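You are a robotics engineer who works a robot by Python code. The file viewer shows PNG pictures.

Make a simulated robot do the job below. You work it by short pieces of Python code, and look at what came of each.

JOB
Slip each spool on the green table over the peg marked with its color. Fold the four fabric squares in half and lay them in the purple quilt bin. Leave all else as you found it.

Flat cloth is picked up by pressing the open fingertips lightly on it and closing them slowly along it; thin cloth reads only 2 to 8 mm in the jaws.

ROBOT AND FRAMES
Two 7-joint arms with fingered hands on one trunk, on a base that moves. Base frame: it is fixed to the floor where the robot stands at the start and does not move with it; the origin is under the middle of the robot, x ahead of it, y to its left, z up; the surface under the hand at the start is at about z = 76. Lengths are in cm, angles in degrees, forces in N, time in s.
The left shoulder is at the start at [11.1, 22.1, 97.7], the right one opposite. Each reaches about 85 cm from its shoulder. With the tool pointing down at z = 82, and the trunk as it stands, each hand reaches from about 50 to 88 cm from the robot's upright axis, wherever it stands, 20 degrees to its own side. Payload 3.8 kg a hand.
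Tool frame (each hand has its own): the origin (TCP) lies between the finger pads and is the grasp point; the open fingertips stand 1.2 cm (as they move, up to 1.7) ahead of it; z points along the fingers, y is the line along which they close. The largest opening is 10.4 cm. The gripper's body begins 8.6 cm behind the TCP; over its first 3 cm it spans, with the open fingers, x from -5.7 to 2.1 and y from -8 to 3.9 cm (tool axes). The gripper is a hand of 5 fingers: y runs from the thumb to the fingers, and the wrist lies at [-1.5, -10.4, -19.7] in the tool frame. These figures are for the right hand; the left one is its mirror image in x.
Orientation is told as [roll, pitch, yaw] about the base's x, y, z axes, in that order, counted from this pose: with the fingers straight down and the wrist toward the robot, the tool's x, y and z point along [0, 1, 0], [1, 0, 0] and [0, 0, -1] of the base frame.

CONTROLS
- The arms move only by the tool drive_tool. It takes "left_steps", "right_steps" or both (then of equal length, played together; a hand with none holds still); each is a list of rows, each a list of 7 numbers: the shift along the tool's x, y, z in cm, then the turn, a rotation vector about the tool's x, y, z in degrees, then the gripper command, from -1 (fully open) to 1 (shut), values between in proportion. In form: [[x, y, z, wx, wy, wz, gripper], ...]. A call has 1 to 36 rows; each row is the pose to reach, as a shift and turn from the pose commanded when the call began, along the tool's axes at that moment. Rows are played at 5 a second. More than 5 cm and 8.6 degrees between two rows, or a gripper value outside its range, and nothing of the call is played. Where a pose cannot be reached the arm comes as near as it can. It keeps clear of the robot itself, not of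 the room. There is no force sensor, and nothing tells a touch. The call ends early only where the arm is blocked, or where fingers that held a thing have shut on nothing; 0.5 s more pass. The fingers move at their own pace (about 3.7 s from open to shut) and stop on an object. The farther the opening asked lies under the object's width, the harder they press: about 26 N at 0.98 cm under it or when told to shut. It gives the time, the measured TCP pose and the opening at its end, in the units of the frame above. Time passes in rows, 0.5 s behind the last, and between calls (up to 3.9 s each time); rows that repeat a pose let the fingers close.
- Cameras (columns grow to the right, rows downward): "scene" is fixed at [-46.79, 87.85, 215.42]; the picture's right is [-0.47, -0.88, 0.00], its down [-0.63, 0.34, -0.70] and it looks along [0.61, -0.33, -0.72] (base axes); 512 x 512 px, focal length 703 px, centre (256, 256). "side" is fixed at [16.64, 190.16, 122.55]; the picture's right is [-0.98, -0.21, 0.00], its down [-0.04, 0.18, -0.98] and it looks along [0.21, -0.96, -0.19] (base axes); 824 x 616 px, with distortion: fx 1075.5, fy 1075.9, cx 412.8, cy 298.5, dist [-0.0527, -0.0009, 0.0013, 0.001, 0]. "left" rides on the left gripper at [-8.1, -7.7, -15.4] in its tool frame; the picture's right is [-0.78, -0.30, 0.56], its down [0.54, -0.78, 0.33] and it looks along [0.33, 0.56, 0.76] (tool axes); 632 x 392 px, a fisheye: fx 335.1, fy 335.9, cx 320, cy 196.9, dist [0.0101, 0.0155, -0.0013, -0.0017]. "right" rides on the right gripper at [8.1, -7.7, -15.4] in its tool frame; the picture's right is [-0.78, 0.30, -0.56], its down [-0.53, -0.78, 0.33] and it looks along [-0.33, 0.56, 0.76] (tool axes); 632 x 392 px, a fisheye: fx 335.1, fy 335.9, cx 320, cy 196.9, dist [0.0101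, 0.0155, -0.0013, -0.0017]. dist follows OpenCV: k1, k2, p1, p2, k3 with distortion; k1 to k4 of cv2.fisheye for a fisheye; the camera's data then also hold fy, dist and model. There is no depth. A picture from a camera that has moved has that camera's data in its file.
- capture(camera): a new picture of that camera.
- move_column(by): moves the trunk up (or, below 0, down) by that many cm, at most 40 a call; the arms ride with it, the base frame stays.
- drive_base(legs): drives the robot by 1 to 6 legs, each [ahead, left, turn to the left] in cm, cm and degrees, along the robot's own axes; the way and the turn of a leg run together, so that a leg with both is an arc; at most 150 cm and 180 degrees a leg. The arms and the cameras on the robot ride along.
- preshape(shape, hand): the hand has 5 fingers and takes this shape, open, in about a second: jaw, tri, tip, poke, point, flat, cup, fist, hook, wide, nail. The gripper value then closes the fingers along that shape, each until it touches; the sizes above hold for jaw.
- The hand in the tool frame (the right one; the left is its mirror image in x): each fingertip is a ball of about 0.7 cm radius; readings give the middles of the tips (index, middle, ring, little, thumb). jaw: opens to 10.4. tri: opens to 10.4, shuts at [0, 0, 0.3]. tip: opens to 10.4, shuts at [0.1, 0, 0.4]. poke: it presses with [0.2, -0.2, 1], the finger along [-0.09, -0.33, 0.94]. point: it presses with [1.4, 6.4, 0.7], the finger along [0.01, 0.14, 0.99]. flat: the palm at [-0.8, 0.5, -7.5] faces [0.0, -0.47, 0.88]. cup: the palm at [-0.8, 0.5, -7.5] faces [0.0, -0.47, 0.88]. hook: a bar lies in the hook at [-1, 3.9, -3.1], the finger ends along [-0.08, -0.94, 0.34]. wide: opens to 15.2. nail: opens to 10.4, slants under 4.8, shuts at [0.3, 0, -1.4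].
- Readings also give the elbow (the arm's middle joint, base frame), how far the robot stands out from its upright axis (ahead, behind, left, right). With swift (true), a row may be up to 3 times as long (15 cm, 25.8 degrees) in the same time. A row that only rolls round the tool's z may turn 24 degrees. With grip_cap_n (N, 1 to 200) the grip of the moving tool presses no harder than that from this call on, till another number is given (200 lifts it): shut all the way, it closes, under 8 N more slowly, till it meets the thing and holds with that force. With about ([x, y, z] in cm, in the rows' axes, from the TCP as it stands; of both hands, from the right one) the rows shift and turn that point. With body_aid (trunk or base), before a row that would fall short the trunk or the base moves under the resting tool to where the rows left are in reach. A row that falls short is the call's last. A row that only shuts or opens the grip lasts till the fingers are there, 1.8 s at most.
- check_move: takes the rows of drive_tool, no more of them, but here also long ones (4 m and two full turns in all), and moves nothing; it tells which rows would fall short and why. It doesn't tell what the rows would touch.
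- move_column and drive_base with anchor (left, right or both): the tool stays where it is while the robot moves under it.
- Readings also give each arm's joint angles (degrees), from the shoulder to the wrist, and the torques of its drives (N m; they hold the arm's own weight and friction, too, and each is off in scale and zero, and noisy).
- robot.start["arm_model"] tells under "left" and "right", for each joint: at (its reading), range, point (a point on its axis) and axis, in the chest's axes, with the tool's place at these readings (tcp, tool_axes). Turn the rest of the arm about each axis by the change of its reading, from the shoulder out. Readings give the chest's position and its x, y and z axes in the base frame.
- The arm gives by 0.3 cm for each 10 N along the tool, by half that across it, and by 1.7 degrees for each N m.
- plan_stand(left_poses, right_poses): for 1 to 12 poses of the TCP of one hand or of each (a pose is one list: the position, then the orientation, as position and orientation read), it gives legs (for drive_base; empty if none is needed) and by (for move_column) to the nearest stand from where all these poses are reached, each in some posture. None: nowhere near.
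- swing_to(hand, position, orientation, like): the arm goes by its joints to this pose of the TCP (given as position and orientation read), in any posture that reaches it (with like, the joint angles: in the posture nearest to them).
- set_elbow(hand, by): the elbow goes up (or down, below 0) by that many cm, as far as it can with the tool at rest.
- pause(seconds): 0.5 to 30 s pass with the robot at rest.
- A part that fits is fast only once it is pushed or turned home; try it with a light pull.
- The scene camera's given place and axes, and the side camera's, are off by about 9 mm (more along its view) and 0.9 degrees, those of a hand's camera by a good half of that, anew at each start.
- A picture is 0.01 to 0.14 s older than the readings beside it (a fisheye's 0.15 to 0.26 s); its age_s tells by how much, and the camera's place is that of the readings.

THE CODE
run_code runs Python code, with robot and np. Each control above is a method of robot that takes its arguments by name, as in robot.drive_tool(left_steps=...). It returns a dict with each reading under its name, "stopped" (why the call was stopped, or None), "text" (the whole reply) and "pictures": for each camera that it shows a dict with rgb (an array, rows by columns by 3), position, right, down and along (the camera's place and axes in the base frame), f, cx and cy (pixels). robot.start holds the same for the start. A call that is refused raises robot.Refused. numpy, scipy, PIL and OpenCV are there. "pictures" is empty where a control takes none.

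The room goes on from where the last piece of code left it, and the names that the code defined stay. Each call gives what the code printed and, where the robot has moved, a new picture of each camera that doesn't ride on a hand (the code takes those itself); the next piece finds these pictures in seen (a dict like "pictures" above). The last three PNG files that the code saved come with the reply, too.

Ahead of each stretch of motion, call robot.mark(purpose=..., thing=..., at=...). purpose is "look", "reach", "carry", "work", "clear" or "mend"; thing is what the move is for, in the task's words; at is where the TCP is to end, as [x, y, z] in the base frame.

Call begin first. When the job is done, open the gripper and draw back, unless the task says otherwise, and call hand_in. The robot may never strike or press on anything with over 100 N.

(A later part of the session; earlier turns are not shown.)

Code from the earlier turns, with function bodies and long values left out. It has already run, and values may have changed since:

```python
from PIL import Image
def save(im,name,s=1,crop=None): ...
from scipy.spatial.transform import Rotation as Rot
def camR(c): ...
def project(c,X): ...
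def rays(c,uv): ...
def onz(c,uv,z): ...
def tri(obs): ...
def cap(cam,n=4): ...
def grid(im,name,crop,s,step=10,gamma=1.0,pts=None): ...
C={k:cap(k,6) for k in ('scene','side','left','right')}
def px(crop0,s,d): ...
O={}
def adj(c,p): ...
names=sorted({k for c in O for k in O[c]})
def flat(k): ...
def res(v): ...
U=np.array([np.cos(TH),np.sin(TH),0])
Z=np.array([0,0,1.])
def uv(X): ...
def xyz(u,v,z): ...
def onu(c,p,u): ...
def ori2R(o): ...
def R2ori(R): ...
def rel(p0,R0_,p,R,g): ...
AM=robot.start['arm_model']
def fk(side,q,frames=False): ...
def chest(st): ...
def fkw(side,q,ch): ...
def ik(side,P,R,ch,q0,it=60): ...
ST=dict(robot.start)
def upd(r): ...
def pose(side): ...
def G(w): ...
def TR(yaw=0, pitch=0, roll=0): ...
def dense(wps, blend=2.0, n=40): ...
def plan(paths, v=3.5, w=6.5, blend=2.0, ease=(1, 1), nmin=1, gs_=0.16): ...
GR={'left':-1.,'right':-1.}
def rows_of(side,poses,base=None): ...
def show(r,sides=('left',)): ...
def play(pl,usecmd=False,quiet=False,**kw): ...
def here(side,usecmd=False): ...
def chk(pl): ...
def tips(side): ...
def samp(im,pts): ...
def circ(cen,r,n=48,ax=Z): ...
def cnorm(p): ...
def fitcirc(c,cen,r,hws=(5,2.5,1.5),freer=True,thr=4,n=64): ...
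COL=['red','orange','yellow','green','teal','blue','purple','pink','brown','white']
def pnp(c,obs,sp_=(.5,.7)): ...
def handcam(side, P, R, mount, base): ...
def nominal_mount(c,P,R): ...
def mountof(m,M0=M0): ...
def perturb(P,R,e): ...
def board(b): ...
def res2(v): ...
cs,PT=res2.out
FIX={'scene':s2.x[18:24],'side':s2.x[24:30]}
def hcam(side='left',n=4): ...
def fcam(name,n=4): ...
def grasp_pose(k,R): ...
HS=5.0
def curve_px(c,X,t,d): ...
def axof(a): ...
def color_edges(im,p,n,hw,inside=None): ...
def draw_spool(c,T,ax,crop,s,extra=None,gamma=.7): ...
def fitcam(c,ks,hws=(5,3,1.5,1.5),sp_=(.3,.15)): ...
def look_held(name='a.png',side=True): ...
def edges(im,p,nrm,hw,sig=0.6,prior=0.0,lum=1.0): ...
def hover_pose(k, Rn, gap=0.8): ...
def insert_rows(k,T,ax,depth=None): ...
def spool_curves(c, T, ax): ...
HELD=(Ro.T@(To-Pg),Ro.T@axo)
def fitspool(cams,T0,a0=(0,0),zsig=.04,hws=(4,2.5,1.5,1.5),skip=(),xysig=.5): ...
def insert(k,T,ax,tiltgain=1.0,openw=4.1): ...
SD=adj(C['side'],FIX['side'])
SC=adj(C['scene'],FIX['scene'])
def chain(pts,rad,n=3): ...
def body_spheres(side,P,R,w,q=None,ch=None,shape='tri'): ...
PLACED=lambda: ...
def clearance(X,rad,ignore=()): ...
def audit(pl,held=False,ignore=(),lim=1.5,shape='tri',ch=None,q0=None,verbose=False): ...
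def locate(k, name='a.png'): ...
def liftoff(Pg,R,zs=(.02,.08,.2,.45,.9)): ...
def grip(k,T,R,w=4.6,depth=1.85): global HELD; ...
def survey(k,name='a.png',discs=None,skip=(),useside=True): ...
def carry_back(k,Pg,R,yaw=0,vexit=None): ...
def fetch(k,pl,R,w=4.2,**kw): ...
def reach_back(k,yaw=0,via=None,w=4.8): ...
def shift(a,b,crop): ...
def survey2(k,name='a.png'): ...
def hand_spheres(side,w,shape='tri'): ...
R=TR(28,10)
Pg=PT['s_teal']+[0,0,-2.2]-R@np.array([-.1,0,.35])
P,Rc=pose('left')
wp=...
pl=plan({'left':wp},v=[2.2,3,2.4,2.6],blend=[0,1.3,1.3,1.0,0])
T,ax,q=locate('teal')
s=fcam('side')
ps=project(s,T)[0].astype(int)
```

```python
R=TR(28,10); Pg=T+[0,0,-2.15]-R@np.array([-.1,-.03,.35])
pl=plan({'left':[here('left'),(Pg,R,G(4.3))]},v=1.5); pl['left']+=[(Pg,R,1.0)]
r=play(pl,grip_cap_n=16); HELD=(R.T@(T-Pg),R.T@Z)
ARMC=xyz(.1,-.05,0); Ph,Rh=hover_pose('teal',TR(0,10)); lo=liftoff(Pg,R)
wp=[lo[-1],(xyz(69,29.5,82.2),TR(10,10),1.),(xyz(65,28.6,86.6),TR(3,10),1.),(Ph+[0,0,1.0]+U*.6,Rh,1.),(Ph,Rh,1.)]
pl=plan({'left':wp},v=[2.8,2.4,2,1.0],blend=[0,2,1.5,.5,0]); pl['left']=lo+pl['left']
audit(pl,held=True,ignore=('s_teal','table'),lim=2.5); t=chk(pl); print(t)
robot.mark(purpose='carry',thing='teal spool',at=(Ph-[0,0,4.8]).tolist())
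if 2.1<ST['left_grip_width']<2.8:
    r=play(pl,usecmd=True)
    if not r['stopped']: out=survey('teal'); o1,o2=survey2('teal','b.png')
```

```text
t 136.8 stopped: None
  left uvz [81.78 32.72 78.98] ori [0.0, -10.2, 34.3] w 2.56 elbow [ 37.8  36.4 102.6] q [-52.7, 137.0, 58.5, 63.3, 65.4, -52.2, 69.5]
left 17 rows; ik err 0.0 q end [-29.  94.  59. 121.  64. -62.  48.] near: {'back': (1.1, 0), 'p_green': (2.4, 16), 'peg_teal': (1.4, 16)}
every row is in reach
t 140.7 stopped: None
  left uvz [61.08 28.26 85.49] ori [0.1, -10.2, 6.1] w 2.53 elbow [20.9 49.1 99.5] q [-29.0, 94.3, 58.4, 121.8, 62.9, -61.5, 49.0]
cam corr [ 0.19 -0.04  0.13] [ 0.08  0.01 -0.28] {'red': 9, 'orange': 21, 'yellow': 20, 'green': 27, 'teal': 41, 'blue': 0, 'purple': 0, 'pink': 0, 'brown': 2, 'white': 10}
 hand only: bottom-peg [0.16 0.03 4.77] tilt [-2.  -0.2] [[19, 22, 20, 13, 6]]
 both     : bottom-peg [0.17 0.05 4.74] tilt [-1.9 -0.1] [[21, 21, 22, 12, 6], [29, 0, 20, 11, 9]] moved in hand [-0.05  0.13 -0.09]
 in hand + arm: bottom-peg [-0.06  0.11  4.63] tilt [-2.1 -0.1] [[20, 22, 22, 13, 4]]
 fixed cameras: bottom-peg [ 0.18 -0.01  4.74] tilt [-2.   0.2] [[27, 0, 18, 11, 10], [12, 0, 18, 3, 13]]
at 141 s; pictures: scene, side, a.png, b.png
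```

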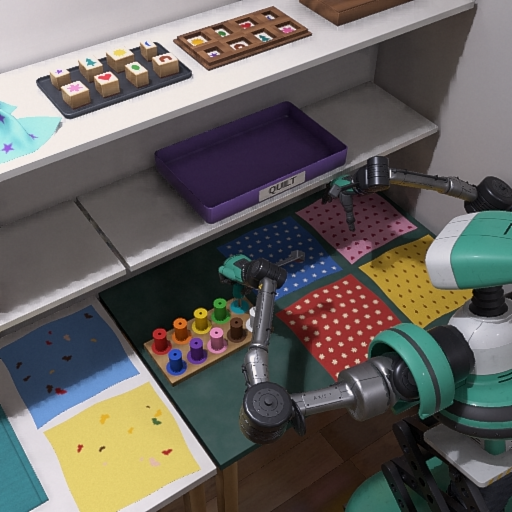

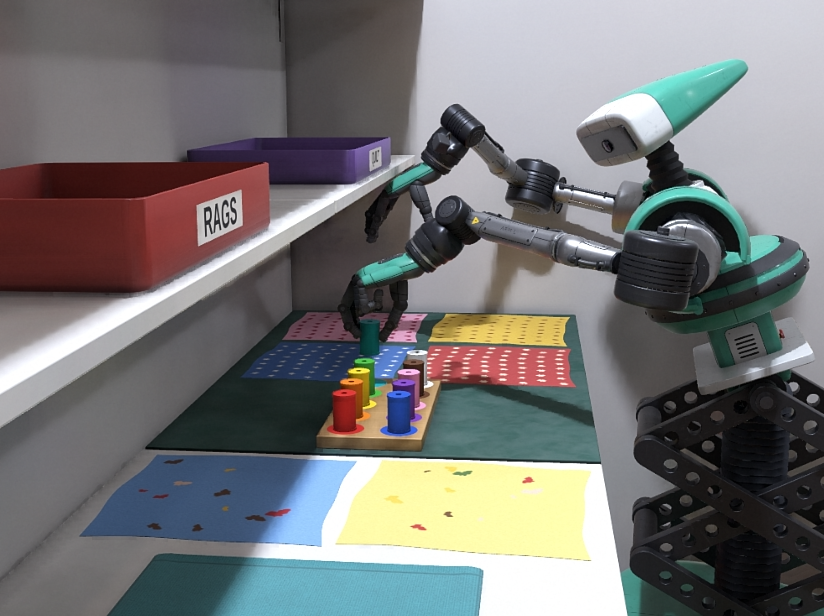

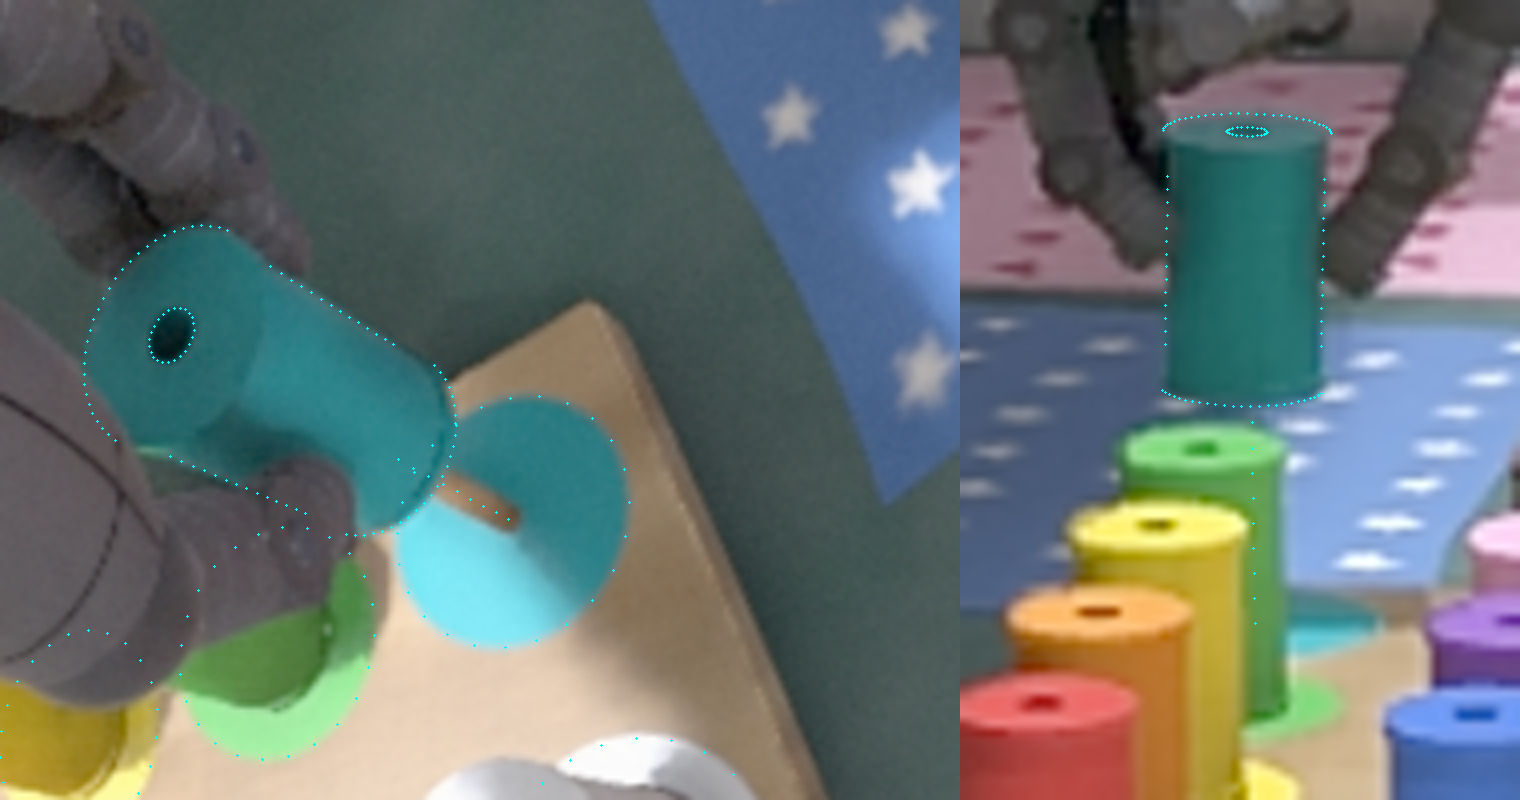

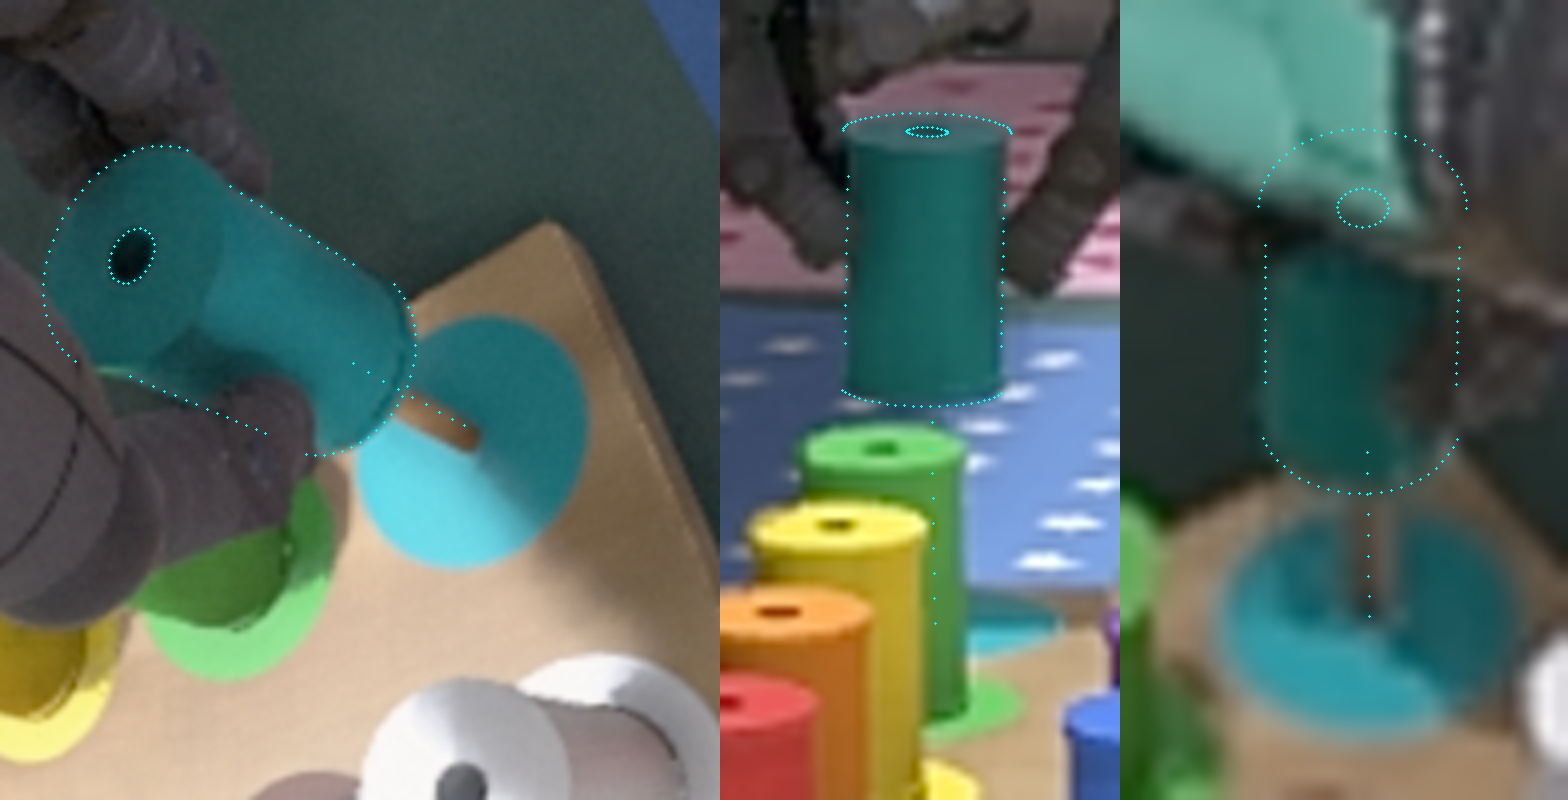

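```python
T,ax=out; r=insert('teal',T,ax,.9,openw=3.9)
print(r['text'])
sc=fcam('scene',8); cr=cap('right',6)
grid(sc['rgb'],'a.png',(200,130,512,400),5,gamma=.7)
```

```text
t 142.8 stopped: None
  left uvz [61.04 28.19 80.8 ] ori [0.2, -8.7, 6.2] w 2.53 elbow [21.1 49.1 99.1] q [-32.2, 94.6, 53.9, 121.8, 58.0, -57.0, 52.4]
short of the goal by -0.01
time_s: 144.3
left_position: [57.75, 34.42, 80.83]
left_orientation: [0.2, -8.6, 6.2]
left_grip_width: 3.85
left_shape: tri
left_fingertips: [[-0.9, 2.61, 0.4], [0.88, 2.65, 0.38], [2.55, -0.6, -5.76], [3.74, -0.81, -6.31], [-0.03, -2.69, 0.38]]
left_joint angles: [-32.2, 94.6, 53.9, 121.8, 58.1, -57.1, 52.3]
left_joint torques: [11.1, 4.35, 5.9, -0.57, -0.38, 0.58, 0.05]
left_elbow: [15.89, 51.01, 99.19]
right_position: [59.42, 5.2, 96.09]
right_orientation: [-0.4, 0.2, -0.2]
right_grip_width: 10.37
right_shape: jaw
right_fingertips: [[0.65, 5.78, 0.37], [-1.07, 5.94, 0.4], [-2.81, 5.91, 0.02], [-4.3, 5.75, -1.91], [-0.01, -5.88, 0.19]]
right_joint angles: [119.4, 11.1, -69.6, 86.1, 60.6, -101.3, 66.9]
right_joint torques: [17.38, 2.24, 8.44, -2.4, -0.83, 0.24, 0.01]
right_elbow: [39.79, -25.0, 103.02]
left joints allow a turn about the tool's z of: [200.0, -130.0]
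trunk travel left (down, up): [-8.1, 37.6]
robot x, y, heading: [-0.13, 0.14, 0.1]
stands out: [67.0, 33.0, 58.0, 32.0]
chest position: [7.43, 0.03, 99.1]
chest axes: [[0.9338, -0.0001, -0.3579], [0.0, 1.0, -0.0001], [0.3579, 0.0001, 0.9338]]
at 144 s; pictures: scene, side, b.png, a.png
```

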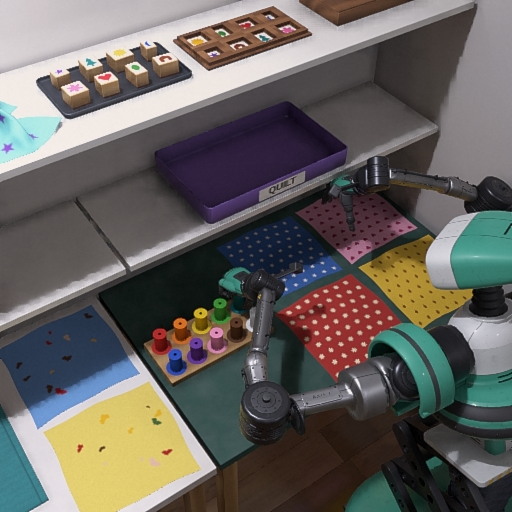

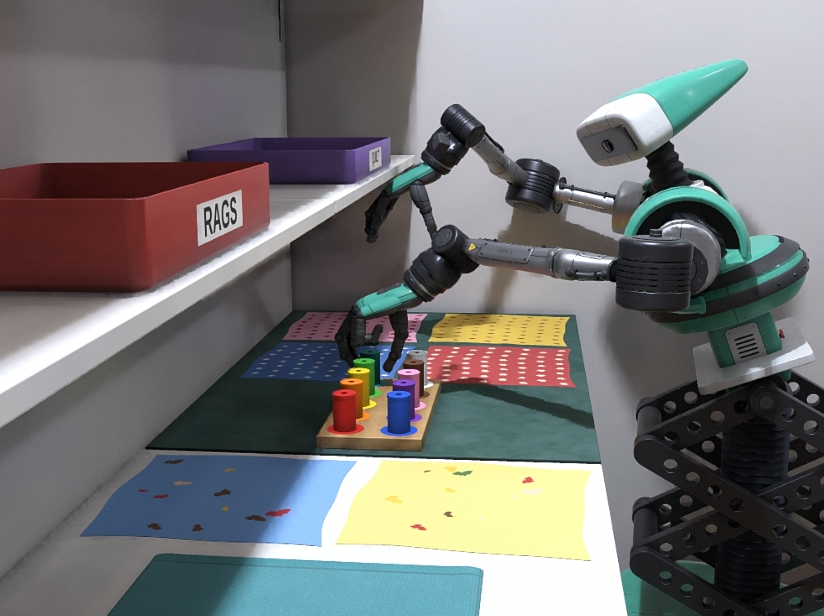

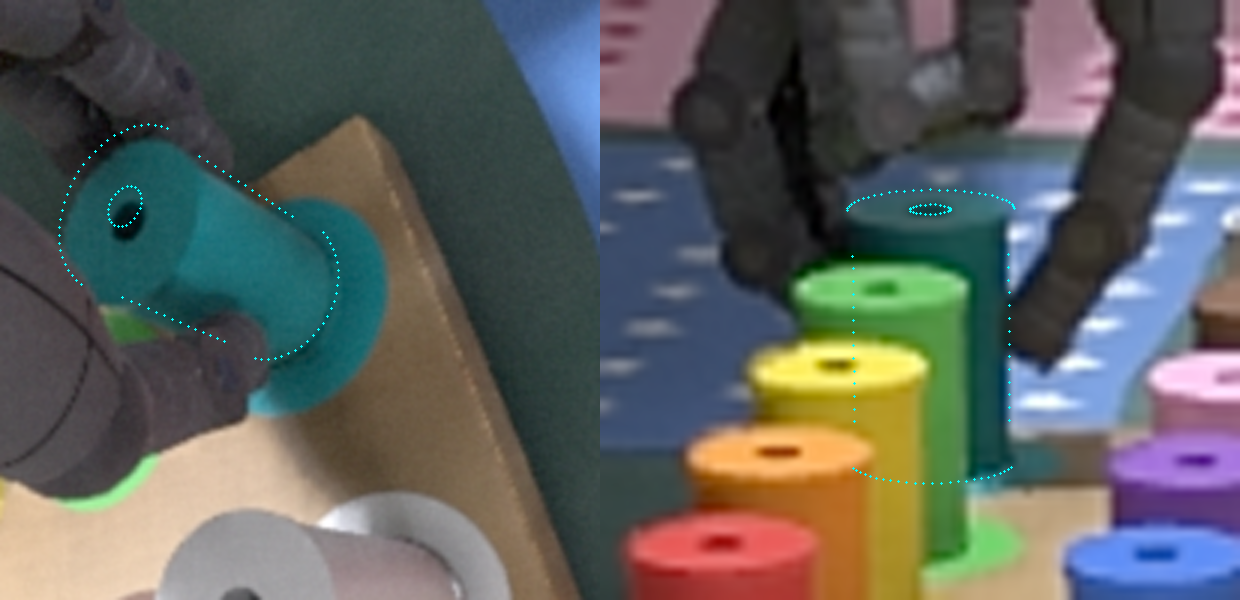

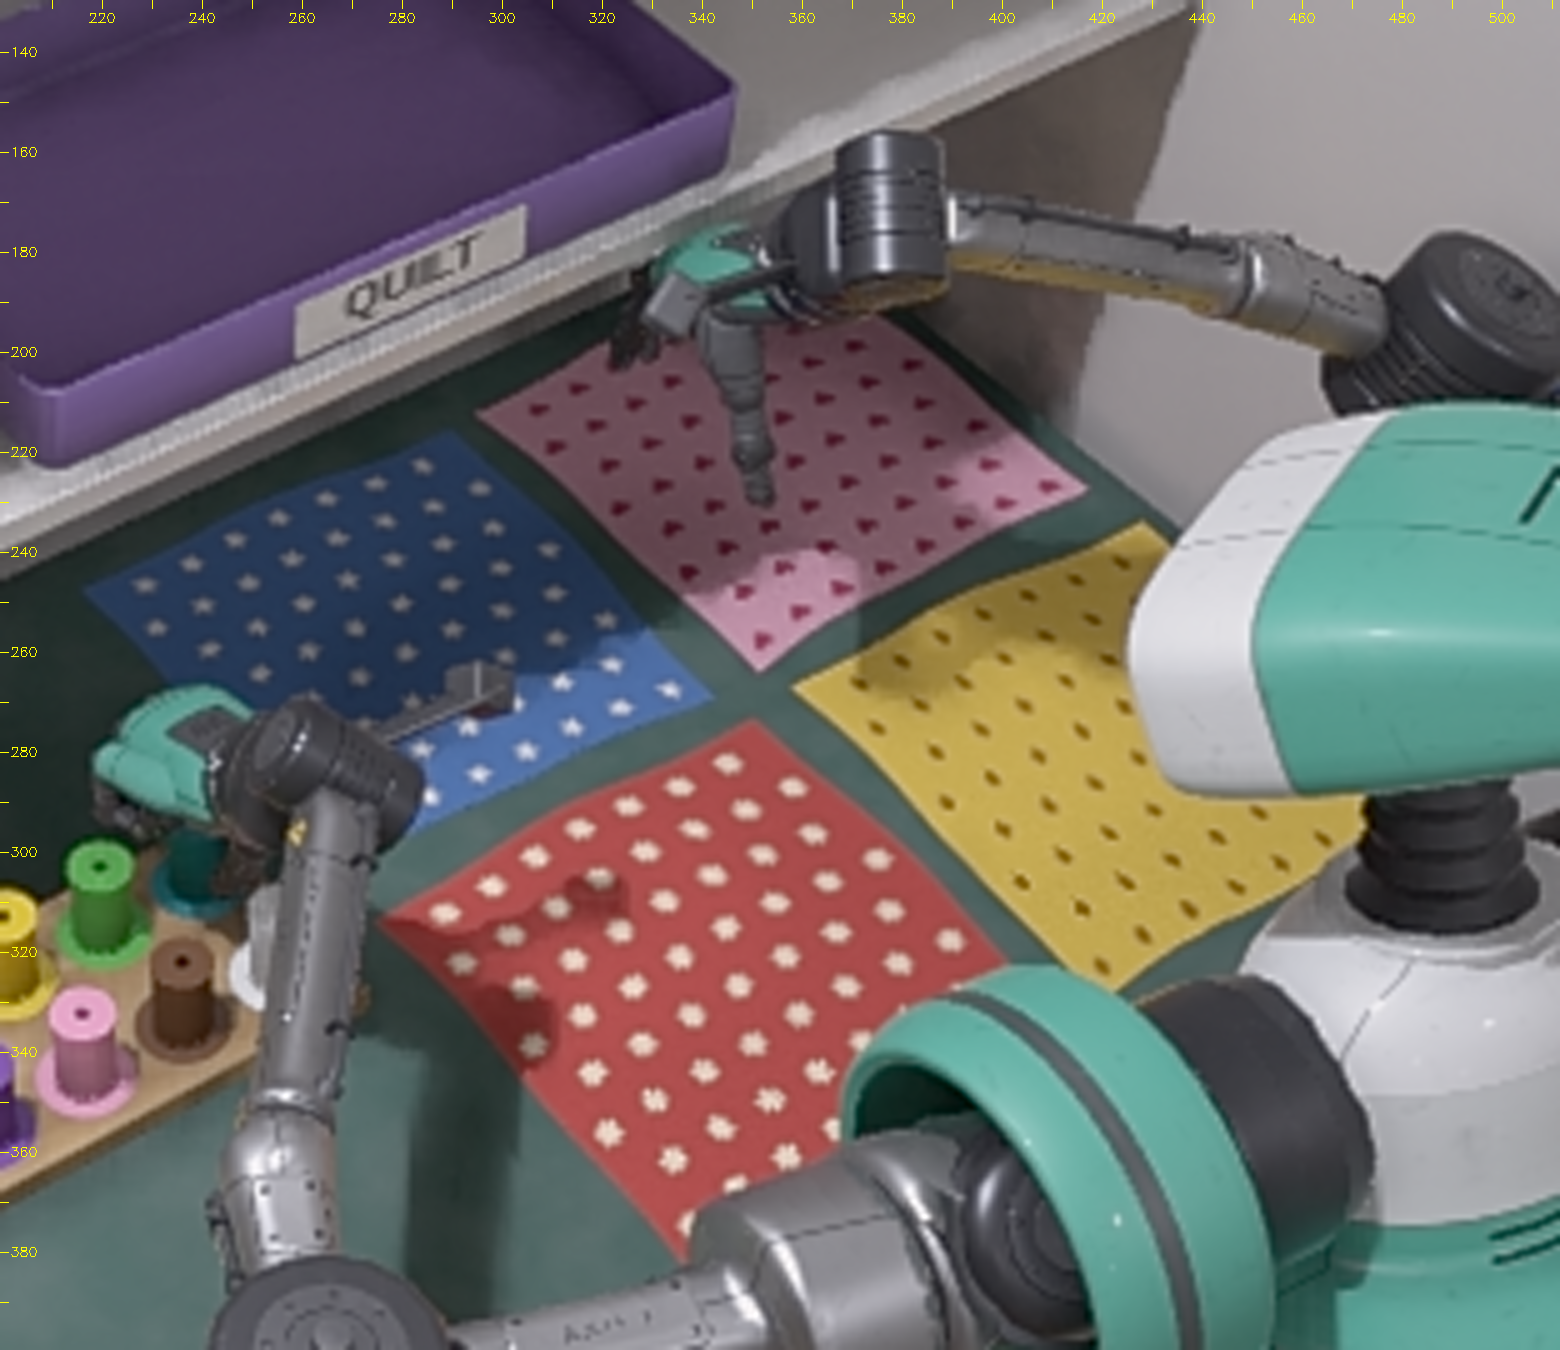

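```python
def ony(c,p,y):
    d=rays(c,p); return c['position']+d*((y-c['position'][1])/d[:,1])[:,None]
for nm,p,y in [('scissor front',(633,440),9),('scissor front low',(631,560),9),('plate',(694,350),9),('head front',(577,125),0),('head chin',(600,163),0),('head back',(747,68),0),('shell front',(622,245),18)]:
    print(nm,ony(SD,[p],y)[0].round(1))
CL={}
SCn=adj(C['scene'],FIX['scene'])
for k in names:
    if k.split('_')[0] in('red','blue','pink','yellow'):
        pts=[onz(c,[O[n][k]],75.95)[0] for n,c in (('scene',SC),('side',SD)) if k in O[n]]
        if k in O['left']: pts.append(onz(cs['L0'],[O['left'][k]],75.95)[0])
        CL[k]=pts; print(k,[uv(p)[:2].round(1).tolist() for p in pts])
def chest_at(ub,vb,hd,z,bow=0):
    Rz=Rot.from_euler('z',6+hd,degrees=True).as_matrix(); Ry=Rot.from_euler('y',bow,degrees=True).as_matrix()
    return xyz(ub,vb,z)+Rz@np.array([20.7*np.sin(np.radians(bow)),0,0]),Rz@Ry
def ik_family(side,P,R,ch,n=14,seed=0):
    rg=np.array(AM[side]['range']); rng=np.random.default_rng(seed); out=[]
    sg=1 if side=='left' else -1
    for i in range(n):
        q0=np.array([rng.uniform(-20,90),rng.uniform(0,60),rng.uniform(-60,80),90,rng.uniform(-30,100),-70,rng.uniform(-40,40)])
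        q,e=ik(side,P,R,ch,q0,it=80)
        if e<.05 and q[5]<0: out.append((uv(fkw(side,q,ch)[2][3]),q))
    return sorted(out,key=lambda a:a[0][2])
ch=chest_at(4,9,0,114)
for nm,side,P,R in [('red','right',xyz(42.4,-.9,76.8),TR(12)),('blue','right',xyz(70.8,-.6,76.8),TR(12)),('bin','right',xyz(79,5.8,110),TR(12,30)),('lift','right',xyz(53,2,124),TR(12,35)),('yellow','left',xyz(42.4,-9.3,76.8),TR(-25)),('pink','left',xyz(70.8,-9.3,76.8),TR(-20,10))]:
    print(nm,side)
    for el,q in ik_family(side,P,R,ch)[::2]: print('    elbow',el.round(0),q.round(0))
```

```text
scissor front [18.   9.  62.5]
scissor front low [17.6  9.  40.2]
plate [ 8.5  9.  78.9]
head front [ 29.4   0.  115.8]
head chin [ 25.3   0.  109.3]
head back [  1.4   0.  125.4]
shell front [20.8 18.  97.6]
blue_fl [[84.0, 20.9], [84.0, 20.7]]
blue_fr [[83.2, -4.4], [83.2, -3.9]]
blue_nl [[58.5, 22.0]]
blue_nr [[57.7, -3.4], [57.8, -3.2]]
pink_fl [[83.5, -6.3], [83.4, -6.0]]
pink_fr [[83.9, -31.1]]
pink_nl [[57.7, -6.6], [57.9, -6.3]]
pink_nr [[58.3, -32.0], [58.3, -31.5]]
red_fl [[55.1, 21.4], [55.2, 21.2]]
red_fr [[55.3, -4.2], [55.2, -3.7], [55.2, -4.2]]
red_nl [[29.4, 21.5], [29.6, 21.9]]
red_nr [[29.6, -3.3]]
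yellow_fl [[55.8, -7.2], [55.8, -6.8]]
yellow_fr [[54.6, -32.7], [54.6, -31.5]]
yellow_nl [[30.2, -5.3]]
yellow_nr [[28.9, -30.9]]
red right
blue right
    elbow [ 29. -10.  93.] [ 39.  -6.  -8.  61.   2. -64.  -2.]
    elbow [29. -9. 93.] [ 39.  -7.  -6.  61.   1. -64.  -3.]
    elbow [28. -7. 94.] [ 39. -12.   2.  61.  -6. -63.  -9.]
    elbow [ 29. -13.  94.] [ 41.   1. -19.  61.  10. -63.   5.]
    elbow [ 30. -16.  95.] [ 45.   9. -33.  61.  21. -61.  13.]
    elbow [ 32. -19.  98.] [ 52.  16. -50.  61.  32. -57.  23.]
bin right
    elbow [ 34.  -7. 103.] [ 62. -12.  -7.  67.  -2. -62.   3.]
    elbow [ 35.  -8. 103.] [ 63.  -9. -12.  67.   1. -62.   6.]
    elbow [ 35.  -9. 104.] [ 63.  -7. -15.  67.   4. -62.   8.]
    elbow [ 36. -13. 105.] [ 67.   2. -28.  67.  13. -61.  17.]
    elbow [ 36. -13. 105.] [ 67.   3. -30.  67.  14. -61.  19.]
    elbow [ 36. -17. 108.] [ 73.  11. -45.  67.  24. -58.  29.]
lift right
    elbow [ 34.  -8. 102.] [  59.   -8.  -14.  125.    1. -112.    9.]
    elbow [ 34. -26. 110.] [  76.   29.  -35.  125.   36. -100.   45.]
    elbow [ 34. -27. 111.] [ 78.  32. -38. 125.  38. -98.  47.]
    elbow [ 33. -29. 113.] [ 84.  37. -44. 125.  43. -94.  52.]
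yellow left
    elbow [13. 21. 87.] [  8. -16. -50.  95. -20. -78.  24.]
    elbow [13. 21. 87.] [  7. -17. -50.  95. -20. -78.  23.]
    elbow [11. 19. 88.] [  2. -21. -46.  95. -25. -76.  18.]
    elbow [21. 26. 88.] [ 23.  -6. -63.  95.  -5. -82.  40.]
    elbow [25. 28. 90.] [ 34.  -1. -72.  95.   4. -82.  51.]
    elbow [ 36.  27. 108.] [  79.   -2. -110.   95.   38.  -67.   90.]
pink left
at 144 s; pictures: none, as the robot has not moved
```

```python
def ik(side,P,R,ch,q0,it=60,elbow=None,tol=0.01):
    q=np.array(q0,float); rg=np.array(AM[side]['range'])
    for n_ in range(it):
        p,Rr,pts,axs=fkw(side,q,ch)
        e=np.r_[P-p,20*Rot.from_matrix(R@Rr.T).as_rotvec()]
        if np.linalg.norm(e)<tol and (elbow is None or n_>it-15): break
        J=np.r_[np.cross(axs,p-pts).T,20*axs.T]; free=np.ones(7,bool)
        for _2 in range(3):
            Jf=J*free; Ji=Jf.T@np.linalg.inv(Jf@Jf.T+1.0*np.eye(6)); dq=Ji@e
            if elbow is not None and n_<it-15:
                Je=np.cross(axs,pts[3]-pts).T*(np.arange(7)<3); nv=np.linalg.svd(Jf)[2][-1]; ge=Je@nv
                dq=dq+nv*np.clip(.5*(ge@(elbow-pts[3]))/(ge@ge+20),-.15,.15)
            dq=np.degrees(dq); bad=((q+dq<rg[:,0]+1)&(dq<0))|((q+dq>rg[:,1]-1)&(dq>0))
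            if not (bad&free).any(): break
            free&=~bad
        dq*=min(1,15/max(abs(dq).max(),1e-9)); q=np.clip(q+dq,rg[:,0]+1,rg[:,1]-1)
    return q,np.linalg.norm(e)
def trunk_spheres(ch):
    c,Rc=ch; S=[(12,0,21,5),(8,0,19,7),(0,0,22,7),(2,0,-2,13),(3,14,0,10.5),(3,-14,0,10.5),(0,0,8,8)]
    S=np.array(S,float); return S[:,:3]@Rc.T+c,S[:,3]
def gap(A,B): return (np.linalg.norm(A[0][:,None]-B[0][None],axis=2)-A[1][:,None]-B[1][None]).min()
def evalpose(ch,poses,qs,elb=None,w=4.):
    out={}; B={}
    for side,(P,R) in poses.items():
        q,e=ik(side,P,R,ch,qs[side],it=70,elbow=None if elb is None else elb[side]); qs[side]=q
        B[side]=body_spheres(side,P,R,w,q,ch); cl=clearance(*B[side],ignore=('table',)); k=min(cl,key=cl.get)
        el=uv(fkw(side,q,ch)[2][3]); tb=clearance(B[side][0][-11:],B[side][1][-11:])['table']
        out[side]=f"e{e:.1f} q{q.round(0).astype(int).tolist()} el{el.round(0).tolist()} {k}:{cl[k]:.1f} tab{tb:.0f} trunk{gap((B[side][0][:-11],B[side][1][:-11]),trunk_spheres(ch)):.0f}"
    s=' | '.join(f'{k[0]}: {v}' for k,v in out.items())
    return s+(f" | arms {gap(B['left'],B['right']):.1f}" if len(B)==2 else '')
def pair(u,vc,z,pitch=0,d=19.4,yaw=13):
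    return {'left':(xyz(u,vc+d/2,z),TR(-yaw,pitch)),'right':(xyz(u,vc-d/2,z),TR(yaw,pitch))}
for ub,vb,hd,z in [(6,8,0,114),(6,8,0,110)]:
    ch=chest_at(ub,vb,hd,z); print('stand',ub,vb,hd,z)
    qs={'left':[10,20,20,110,20,-80,0],'right':[10,20,-20,110,20,-80,0]}
    print('red  ',evalpose(ch,pair(42.4,8.9,76.8),qs,{'left':xyz(ub+5,vb+36,88),'right':xyz(ub+5,vb-30,88)}))
    for nm,ps in [('up',pair(46,10,92,10)),('up2',pair(50,13,108,25)),('lift',pair(53,15.5,123,35)),('in',pair(70,15.5,122,35)),('bin',pair(80,15.5,110.5,30)),('out',pair(66,15.5,120,35)),('out2',pair(52,12,116,30)),('down',pair(50,10,90,10)),('under',pair(64,9,82,0)),('blue',pair(70.8,9,76.8))]:
        print(nm.ljust(5),evalpose(ch,ps,qs))
    print('pink ',evalpose(ch,{'left':(xyz(70.8,-9.3,76.8),TR(-25,10))},dict(qs)))
    print('yell ',evalpose(ch,{'left':(xyz(42.4,-9.3,76.8),TR(-25,0))},dict(qs)))
```

```text
stand 6 8 0 114
red   l: e0.0 q[-6, 33, -31, 135, 6, -77, 32] el[10.0, 45.0, 89.0] board:6.1 tab14 trunk-0 | r: e0.0 q[-9, 23, -29, 133, 0, -79, 26] el[8.0, -24.0, 87.0] wall:3.6 tab13 trunk-1 | arms 2.4
up    l: e4.2 q[13, 8, -17, 135, 8, -105, 10] el[19.0, 33.0, 86.0] p_white:11.8 tab7 trunk-2 | r: e3.6 q[18, 11, -29, 133, 5, -105, 22] el[21.0, -18.0, 87.0] wall:9.5 tab7 trunk-2 | arms 3.6
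up2   l: e3.8 q[38, 11, -7, 135, 23, -114, 12] el[30.0, 35.0, 93.0] shelf:7.2 tab12 trunk-2 | r: e0.0 q[51, 28, -40, 140, 23, -103, 48] el[32.0, -26.0, 99.0] wall:1.7 tab17 trunk-0 | arms 5.1
lift  l: e0.0 q[57, 17, -3, 132, 30, -111, 16] el[35.0, 38.0, 101.0] upper:11.4 tab19 trunk-1 | r: e0.0 q[73, 17, -36, 126, 25, -107, 43] el[38.0, -21.0, 108.0] wall:7.1 tab26 trunk-1 | arms 5.9
in    l: e0.0 q[62, 14, -9, 99, 25, -85, 6] el[36.0, 37.0, 103.0] upper:7.0 tab21 trunk-1 | r: e0.0 q[75, 14, -38, 93, 23, -80, 32] el[38.0, -19.0, 109.0] upper:7.0 tab27 trunk-1 | arms 5.9
bin   l: e0.0 q[60, 11, -12, 76, 24, -66, -1] el[36.0, 35.0, 102.0] binfloor:-0.8 tab20 trunk-1 | r: e0.0 q[72, 9, -42, 69, 22, -60, 27] el[38.0, -17.0, 107.0] binfloor:-0.8 tab25 trunk-1 | arms 5.5
out   l: e0.0 q[55, 16, -8, 110, 25, -89, 9] el[35.0, 38.0, 100.0] binF:4.1 tab19 trunk-1 | r: e0.0 q[70, 17, -38, 104, 22, -84, 36] el[37.0, -21.0, 106.0] binF:4.1 tab25 trunk-1 | arms 5.9
out2  l: e0.0 q[46, 16, -10, 138, 24, -110, 20] el[32.0, 38.0, 97.0] binF:7.3 tab15 trunk-1 | r: e0.0 q[61, 25, -34, 134, 28, -105, 43] el[35.0, -25.0, 103.0] wall:3.0 tab21 trunk-0 | arms 5.5
down  l: e0.0 q[8, 22, -20, 137, 12, -89, 21] el[17.0, 40.0, 87.0] p_white:9.3 tab10 trunk-1 | r: e0.0 q[29, 39, -43, 135, 19, -86, 47] el[23.0, -31.0, 94.0] wall:-3.0 tab13 trunk0 | arms 3.6
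under l: e0.0 q[29, 13, -24, 94, 16, -79, 13] el[26.0, 36.0, 90.0] shelf:5.2 tab9 trunk-1 | r: e0.0 q[41, 26, -46, 93, 28, -73, 31] el[29.0, -25.0, 95.0] wall:2.8 tab13 trunk-0 | arms 2.4
blue  l: e0.0 q[38, 8, -25, 69, 17, -65, 8] el[30.0, 33.0, 93.0] board:5.6 tab11 trunk-2 | r: e0.0 q[47, 17, -48, 68, 29, -60, 23] el[32.0, -21.0, 96.0] wall:7.3 tab14 trunk-1 | arms 2.4
pink  l: e0.0 q[59, -22, -51, 24, 15, -36, 25] el[33.0, 17.0, 102.0] shelf:9.6 tab16 trunk-5
yell  l: e0.0 q[14, -7, -59, 99, -12, -82, 34] el[19.0, 24.0, 87.0] wall:18.4 tab8 trunk-4
stand 6 8 0 110
red   l: e10.1 q[7, -22, -8, 110, -21, -102, -14] el[16.0, 19.0, 84.0] board:6.1 tab7 trunk-5 | r: e0.0 q[-5, 24, -30, 138, 3, -87, 26] el[10.0, -25.0, 83.0] wall:3.5 tab10 trunk-1 | arms 2.4
up    l: e13.8 q[24, -22, -10, 110, -24, -102, -11] el[24.0, 19.0, 87.0] shelf:10.1 tab6 trunk-5 | r: e2.2 q[22, 11, -28, 138, 8, -111, 23] el[23.0, -18.0, 84.0] wall:9.6 tab3 trunk-2 | arms 3.6
up2   l: e14.2 q[49, -22, 2, 110, -16, -102, -17] el[32.0, 19.0, 94.0] shelf:7.2 tab13 trunk-5 | r: e0.0 q[56, 22, -35, 137, 25, -110, 44] el[34.0, -24.0, 96.0] wall:4.5 tab15 trunk-1 | arms 5.1
lift  l: e5.4 q[52, -22, 5, 134, -8, -102, -19] el[33.0, 19.0, 96.0] upper:11.4 tab14 trunk-5 | r: e0.0 q[81, 17, -36, 120, 31, -107, 45] el[38.0, -21.0, 108.0] wall:6.9 tab26 trunk-1 | arms 5.9
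in    l: e0.0 q[70, -16, 15, 94, -3, -92, -20] el[38.0, 23.0, 103.0] upper:7.0 tab21 trunk-4 | r: e0.0 q[82, 14, -40, 88, 27, -80, 33] el[39.0, -19.0, 108.0] upper:7.0 tab27 trunk-1 | arms 5.9
bin   l: e0.0 q[67, -13, 18, 73, -1, -73, -23] el[37.0, 25.0, 101.0] binfloor:-0.8 tab20 trunk-4 | r: e0.0 q[78, 9, -44, 66, 27, -62, 27] el[39.0, -17.0, 106.0] binfloor:-0.8 tab24 trunk-1 | arms 5.5
out   l: e0.0 q[64, -18, 14, 106, -3, -98, -21] el[36.0, 22.0, 100.0] binF:4.1 tab19 trunk-4 | r: e0.0 q[78, 17, -40, 100, 27, -86, 37] el[38.0, -21.0, 106.0] binF:4.1 tab24 trunk-1 | arms 5.9
out2  l: e5.5 q[35, -18, -5, 142, -6, -98, -12] el[28.0, 21.0, 89.0] binF:7.3 tab7 trunk-5 | r: e0.0 q[70, 25, -34, 130, 34, -107, 45] el[36.0, -25.0, 103.0] wall:2.9 tab21 trunk-0 | arms 5.5
down  l: e0.0 q[5, -22, -8, 138, -12, -98, -19] el[15.0, 19.0, 83.0] p_white:9.3 tab9 trunk-5 | r: e0.0 q[37, 40, -44, 136, 26, -91, 49] el[26.0, -31.0, 92.0] wall:-3.3 tab11 trunk1 | arms 3.6
under l: e0.0 q[27, -20, 3, 97, -11, -87, -16] el[25.0, 20.0, 87.0] shelf:5.2 tab5 trunk-5 | r: e0.0 q[46, 28, -47, 96, 32, -77, 33] el[31.0, -26.0, 93.0] wall:2.0 tab11 trunk-0 | arms 2.4
blue  l: e0.0 q[36, -16, 7, 73, -9, -72, -15] el[29.0, 22.0, 89.0] board:5.6 tab7 trunk-4 | r: e0.0 q[51, 20, -49, 72, 32, -65, 25] el[33.0, -22.0, 94.0] wall:6.2 tab12 trunk-1 | arms 2.4
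pink  l: e0.0 q[54, -22, -37, 37, 4, -46, 19] el[33.0, 18.0, 96.0] shelf:9.6 tab15 trunk-5
yell  l: e0.0 q[3, -18, -50, 103, -24, -84, 19] el[13.0, 19.0, 83.0] wall:18.4 tab9 trunk-5
at 144 s; pictures: none, as the robot has not moved
```

```python
P,Rc=pose('left'); Pr,Rr=pose('right')
wl=[here('left'),(np.r_[P[:2],86],Rc,GR['left']),(xyz(53.5,31,89),TR(-12,5),G(5))]
wr=[here('right'),(Pr+xyz(-1.5,2.5,-2.5),TR(-2,1),G(8)),(xyz(54,8,89),TR(8,5),G(5))]
pl=plan({'left':wl,'right':wr},v=2.2,blend=[0,2,0]); print(chk(pl))
audit({'right':pl['right']},verbose=True,lim=4,shape='jaw'); audit({'left':pl['left']},lim=3)
qs={s:ST[s+'_joint angles'] for s in pl}
print(evalpose(chest(ST),{s:pl[s][-1][:2] for s in pl},qs))
X,rad=body_spheres('right',Pr,Rr,10.4,ST['right_joint angles'],chest(ST),'jaw'); print({k:round(v,1) for k,v in clearance(X,rad).items() if v<4})
for ub,vb,hd,z in [(2,11,0,115)]:
    ch=chest_at(ub,vb,hd,z); print('stand',ub,vb,hd,z)
    qs={'left':[-20,80,50,120,60,-60,30],'right':[10,20,-20,110,20,-80,0]}
    print('red  ',evalpose(ch,pair(42.4,8.9,76.8),qs,{'left':xyz(ub+5,vb+45,100),'right':xyz(ub+8,vb-28,88)}))
    for nm,ps in [('up',pair(46,10,85,3)),('up',pair(50,11,94,10)),('up2',pair(55,13,108,25)),('lift',pair(56,15.5,123,35)),('in',pair(70,15.5,122,35)),('bin',pair(80,15.5,111.5,28)),('out',pair(66,15.5,120,35)),('out2',pair(55,12,116,30)),('down',pair(53,10,95,15)),('under',pair(64,9,82,0)),('blue',pair(70.8,9,76.8))]:
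        print(nm.ljust(5),evalpose(ch,ps,qs))
```

```text
every row is in reach
0 [59.3 -0.6 95.6] [ 119.   11.  -70.   87.   60. -101.   67.] [ 37. -29. 103.] 0.0
1 [58.8  0.4 94.6] [ 118.   11.  -70.   89.   60. -100.   68.] [ 37. -29. 102.] 0.0
2 [58.1  1.6 93.6] [117.  11. -71.  91.  59. -99.  69.] [ 37. -29. 102.] 0.0
3 [57.2  3.  92.5] [116.  10. -72.  94.  58. -98.  70.] [ 37. -28. 101.] 0.0
4 [56.2  4.5 91.5] [115.   9. -73.  96.  57. -96.  71.] [ 38. -28. 101.] 0.0
5 [55.3  5.9 90.4] [114.   8. -74.  97.  55. -95.  72.] [ 38. -28. 100.] 0.0
6 [54.4  7.4 89.4] [113.   7. -75.  99.  54. -94.  72.] [ 38. -27. 100.] 0.0
7 [54.  8. 89.] [113.   7. -76.  99.  53. -94.  73.] [ 38. -27. 100.] 0.0
right 8 rows; ik err 0.0 q end [113.   7. -76.  99.  53. -94.  73.] near: {'shelf': (0.3, 0), 'wall': (-1.0, 0), 'binF': (2.3, 0), 'binR': (2.6, 0), 'binfloor': (2.3, 0)}
left 8 rows; ik err 0.0 q end [-21.  80.  65. 126.  81. -73.  22.] near: {'board': (2.3, 0), 'p_green': (1.9, 0), 'p_teal': (0.2, 0), 'p_white': (0.7, 0)}
l: e0.0 q[-21, 80, 65, 126, 81, -73, 22] el[16.0, 50.0, 95.0] p_brown:5.5 tab17 trunk2 | r: e0.0 q[113, 7, -76, 99, 53, -94, 73] el[38.0, -27.0, 100.0] wall:1.2 tab18 trunk-2 | arms 5.5
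{'shelf': np.float64(-0.0), 'wall': np.float64(-1.0), 'binF': np.float64(2.0), 'binR': np.float64(2.3), 'binfloor': np.float64(2.0)}
stand 2 11 0 115
red   l: e0.0 q[23, 42, -56, 125, 13, -75, 53] el[16.0, 51.0, 94.0] board:6.1 tab15 trunk1 | r: e0.0 q[-8, 19, -21, 127, 5, -76, 16] el[5.0, -20.0, 87.0] wall:8.4 tab14 trunk-1 | arms 2.4
up    l: e0.0 q[30, 43, -50, 128, 23, -81, 49] el[19.0, 51.0, 96.0] p_white:7.7 tab16 trunk1 | r: e0.0 q[4, 15, -20, 129, 8, -88, 15] el[11.0, -18.0, 87.0] wall:10.2 tab14 trunk-2 | arms 2.7
up    l: e0.0 q[39, 43, -43, 129, 29, -84, 46] el[22.0, 51.0, 99.0] shelf:8.9 tab18 trunk1 | r: e0.0 q[18, 11, -20, 129, 9, -95, 15] el[17.0, -16.0, 88.0] shelf:8.9 tab10 trunk-2 | arms 3.6
up2   l: e0.0 q[50, 42, -34, 127, 34, -82, 41] el[25.0, 52.0, 102.0] shelf:2.4 tab21 trunk1 | r: e0.0 q[36, 6, -19, 125, 8, -96, 14] el[25.0, -13.0, 93.0] shelf:2.4 tab11 trunk-2 | arms 5.1
lift  l: e0.0 q[66, 40, -27, 121, 41, -86, 35] el[28.0, 51.0, 108.0] upper:9.9 tab26 trunk1 | r: e0.0 q[58, -1, -19, 117, 7, -101, 15] el[32.0, -10.0, 102.0] upper:9.9 tab20 trunk-3 | arms 5.9
in    l: e0.0 q[73, 29, -34, 90, 37, -69, 23] el[32.0, 46.0, 110.0] upper:7.0 tab28 trunk0 | r: e0.0 q[66, -2, -16, 86, 9, -78, 10] el[34.0, -9.0, 106.0] upper:7.0 tab24 trunk-3 | arms 5.9
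bin   l: e0.0 q[76, 18, -39, 58, 39, -54, 11] el[34.0, 40.0, 110.0] binfloor:0.2 tab29 trunk-1 | r: e0.0 q[72, -4, -16, 53, 11, -58, 5] el[34.0, -8.0, 109.0] binfloor:0.2 tab27 trunk-3 | arms 5.4
out   l: e0.0 q[67, 34, -33, 102, 36, -72, 28] el[30.0, 48.0, 108.0] binF:4.1 tab26 trunk0 | r: e0.0 q[59, -1, -17, 98, 8, -83, 12] el[32.0, -10.0, 102.0] binF:4.1 tab21 trunk-2 | arms 5.9
out2  l: e0.0 q[61, 38, -33, 125, 36, -87, 41] el[28.0, 50.0, 106.0] binF:4.7 tab24 trunk1 | r: e0.0 q[47, 4, -16, 124, 10, -101, 13] el[29.0, -12.0, 97.0] binF:4.7 tab15 trunk-2 | arms 5.5
down  l: e0.0 q[41, 41, -45, 125, 25, -79, 46] el[23.0, 51.0, 99.0] shelf:6.4 tab17 trunk1 | r: e0.0 q[18, 11, -17, 126, 9, -88, 12] el[18.0, -16.0, 89.0] shelf:6.4 tab10 trunk-2 | arms 4.1
under l: e0.0 q[49, 23, -52, 81, 32, -67, 31] el[28.0, 42.0, 98.0] shelf:5.2 tab16 trunk-0 | r: e0.0 q[33, 7, -18, 83, 13, -75, 5] el[24.0, -14.0, 92.0] shelf:5.2 tab11 trunk-2 | arms 2.4
blue  l: e0.0 q[56, 10, -53, 48, 35, -52, 19] el[31.0, 36.0, 100.0] board:5.6 tab18 trunk-2 | r: e0.0 q[45, 2, -19, 52, 15, -58, 0] el[29.0, -11.0, 96.0] shelf:7.5 tab15 trunk-2 | arms 2.4
at 144 s; pictures: scene, side
```

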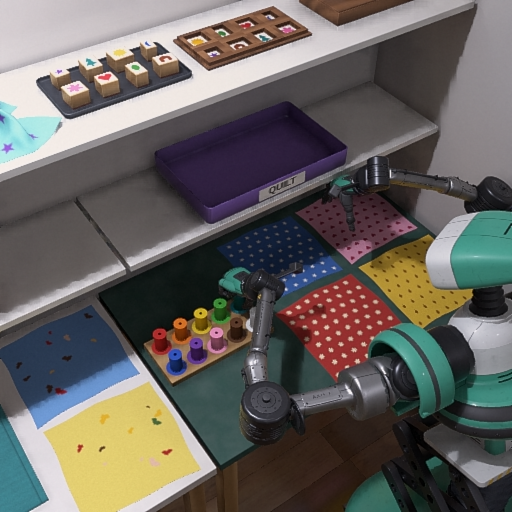

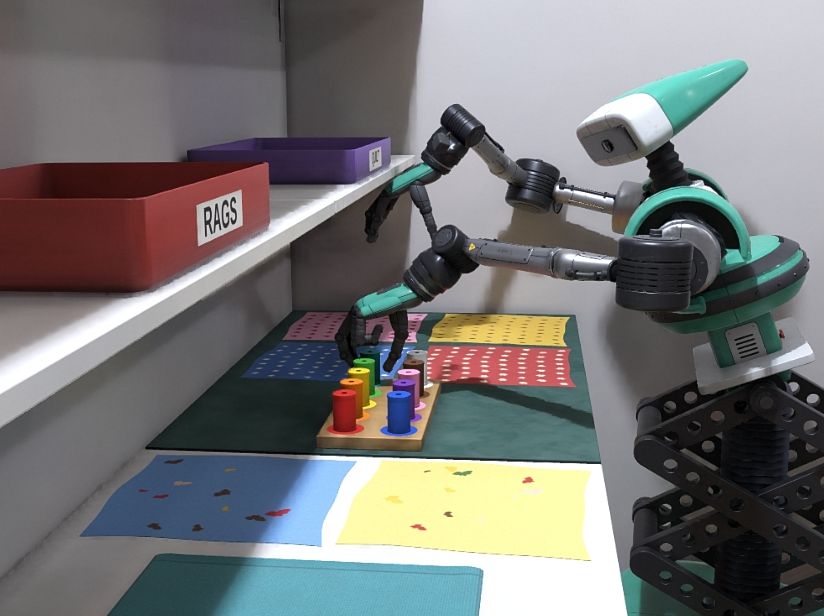

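```python
robot.mark(purpose='clear',thing='teal spool',at=wl[-1][0].tolist())
r=upd(robot.set_elbow(hand='right',by=-8)); show(r,('right',))
wl[0]=here('left'); wr[0]=here('right')
pl=plan({'left':wl,'right':wr},v=2.2,blend=[0,2,0]); audit({'right':pl['right']},lim=4,shape='jaw')
if uv(ST['right_elbow'])[1]>-28: r=play(pl); print(ST['robot x, y, heading'],ST['stands out'])
```

```text
t 145.5 stopped: None
  right uvz [59.6  -1.05 96.1 ] ori [-0.3, 0.3, -0.2] w 10.37 elbow [ 38.  -24.2  95.1] q [101.8, 0.4, -47.5, 86.1, 34.4, -114.9, 53.8]
right 8 rows; ik err 0.0 q end [  93.   -2.  -58.   99.   32. -107.   58.] near: {'shelf': (0.3, 0), 'wall': (3.5, 0), 'binF': (2.3, 0), 'binR': (2.6, 0), 'binfloor': (2.3, 0)}
t 147.7 stopped: None
  left uvz [53.55 30.98 89.03] ori [-0.3, -4.7, -5.9] w 4.93 elbow [15.6 49.9 95. ] q [-21.2, 79.8, 64.8, 126.0, 81.5, -73.5, 22.4]
  right uvz [54.05  8.   88.98] ori [-0.2, -5.2, 14.1] w 4.63 elbow [ 37.9 -26.2  97.7] q [109.0, 5.5, -72.2, 99.2, 49.2, -96.4, 70.3]
[-0.13, 0.14, 0.1] [60.0, 33.0, 58.0, 32.0]
at 148 s; pictures: scene, side
```

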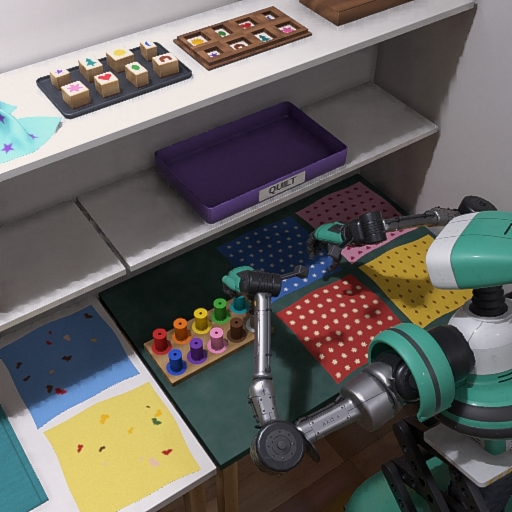

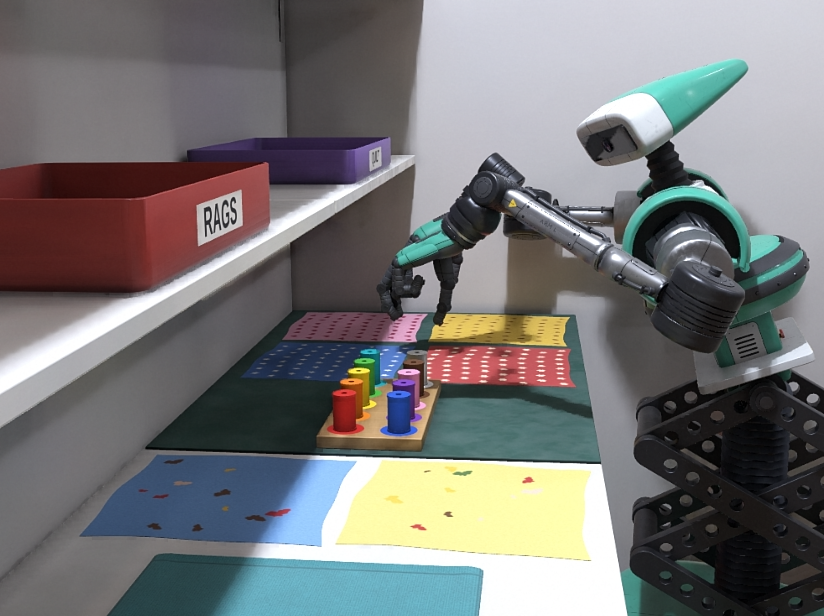

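```python
robot.mark(purpose='reach',thing='red fabric square',at=xyz(42.4,18.6,77).tolist())
r=upd(robot.drive_base(legs=[[1.56,10.93,5.9]])); show(r,('left','right')); print(ST['robot x, y, heading'],ST['stands out'],ST['chest position'])
c=hcam(); ca,v,q=fitcam(c,COL,hws=(10,7,5,3,1.5,1.5),sp_=(1,.5)); print('cam corr',uv(v[:3]).round(2),v[3:].round(2),q)
```

```text
t 149.5 stopped: None
  left uvz [52.42 47.12 88.99] ori [-0.3, -4.7, -0.3] w 4.93 elbow [12.8 62.3 95. ] q [-21.3, 79.8, 64.8, 126.0, 81.4, -73.5, 22.4]
  right uvz [55.14 24.28 89.01] ori [-0.2, -5.2, 19.6] w 4.96 elbow [ 42.4 -11.3  97.7] q [109.0, 5.5, -72.1, 99.2, 49.2, -96.5, 70.3]
[0.75, 11.15, 5.9] [60.0, 35.0, 58.0, 32.0] [8.32, 11.93, 99.17]
cam corr [0.22 0.12 0.08] [-0.03  0.15  0.02] {'red': 35, 'orange': 28, 'yellow': 37, 'green': 34, 'teal': 37, 'blue': 30, 'purple': 36, 'pink': 35, 'brown': 35, 'white': 31}
at 150 s; pictures: scene, side
```

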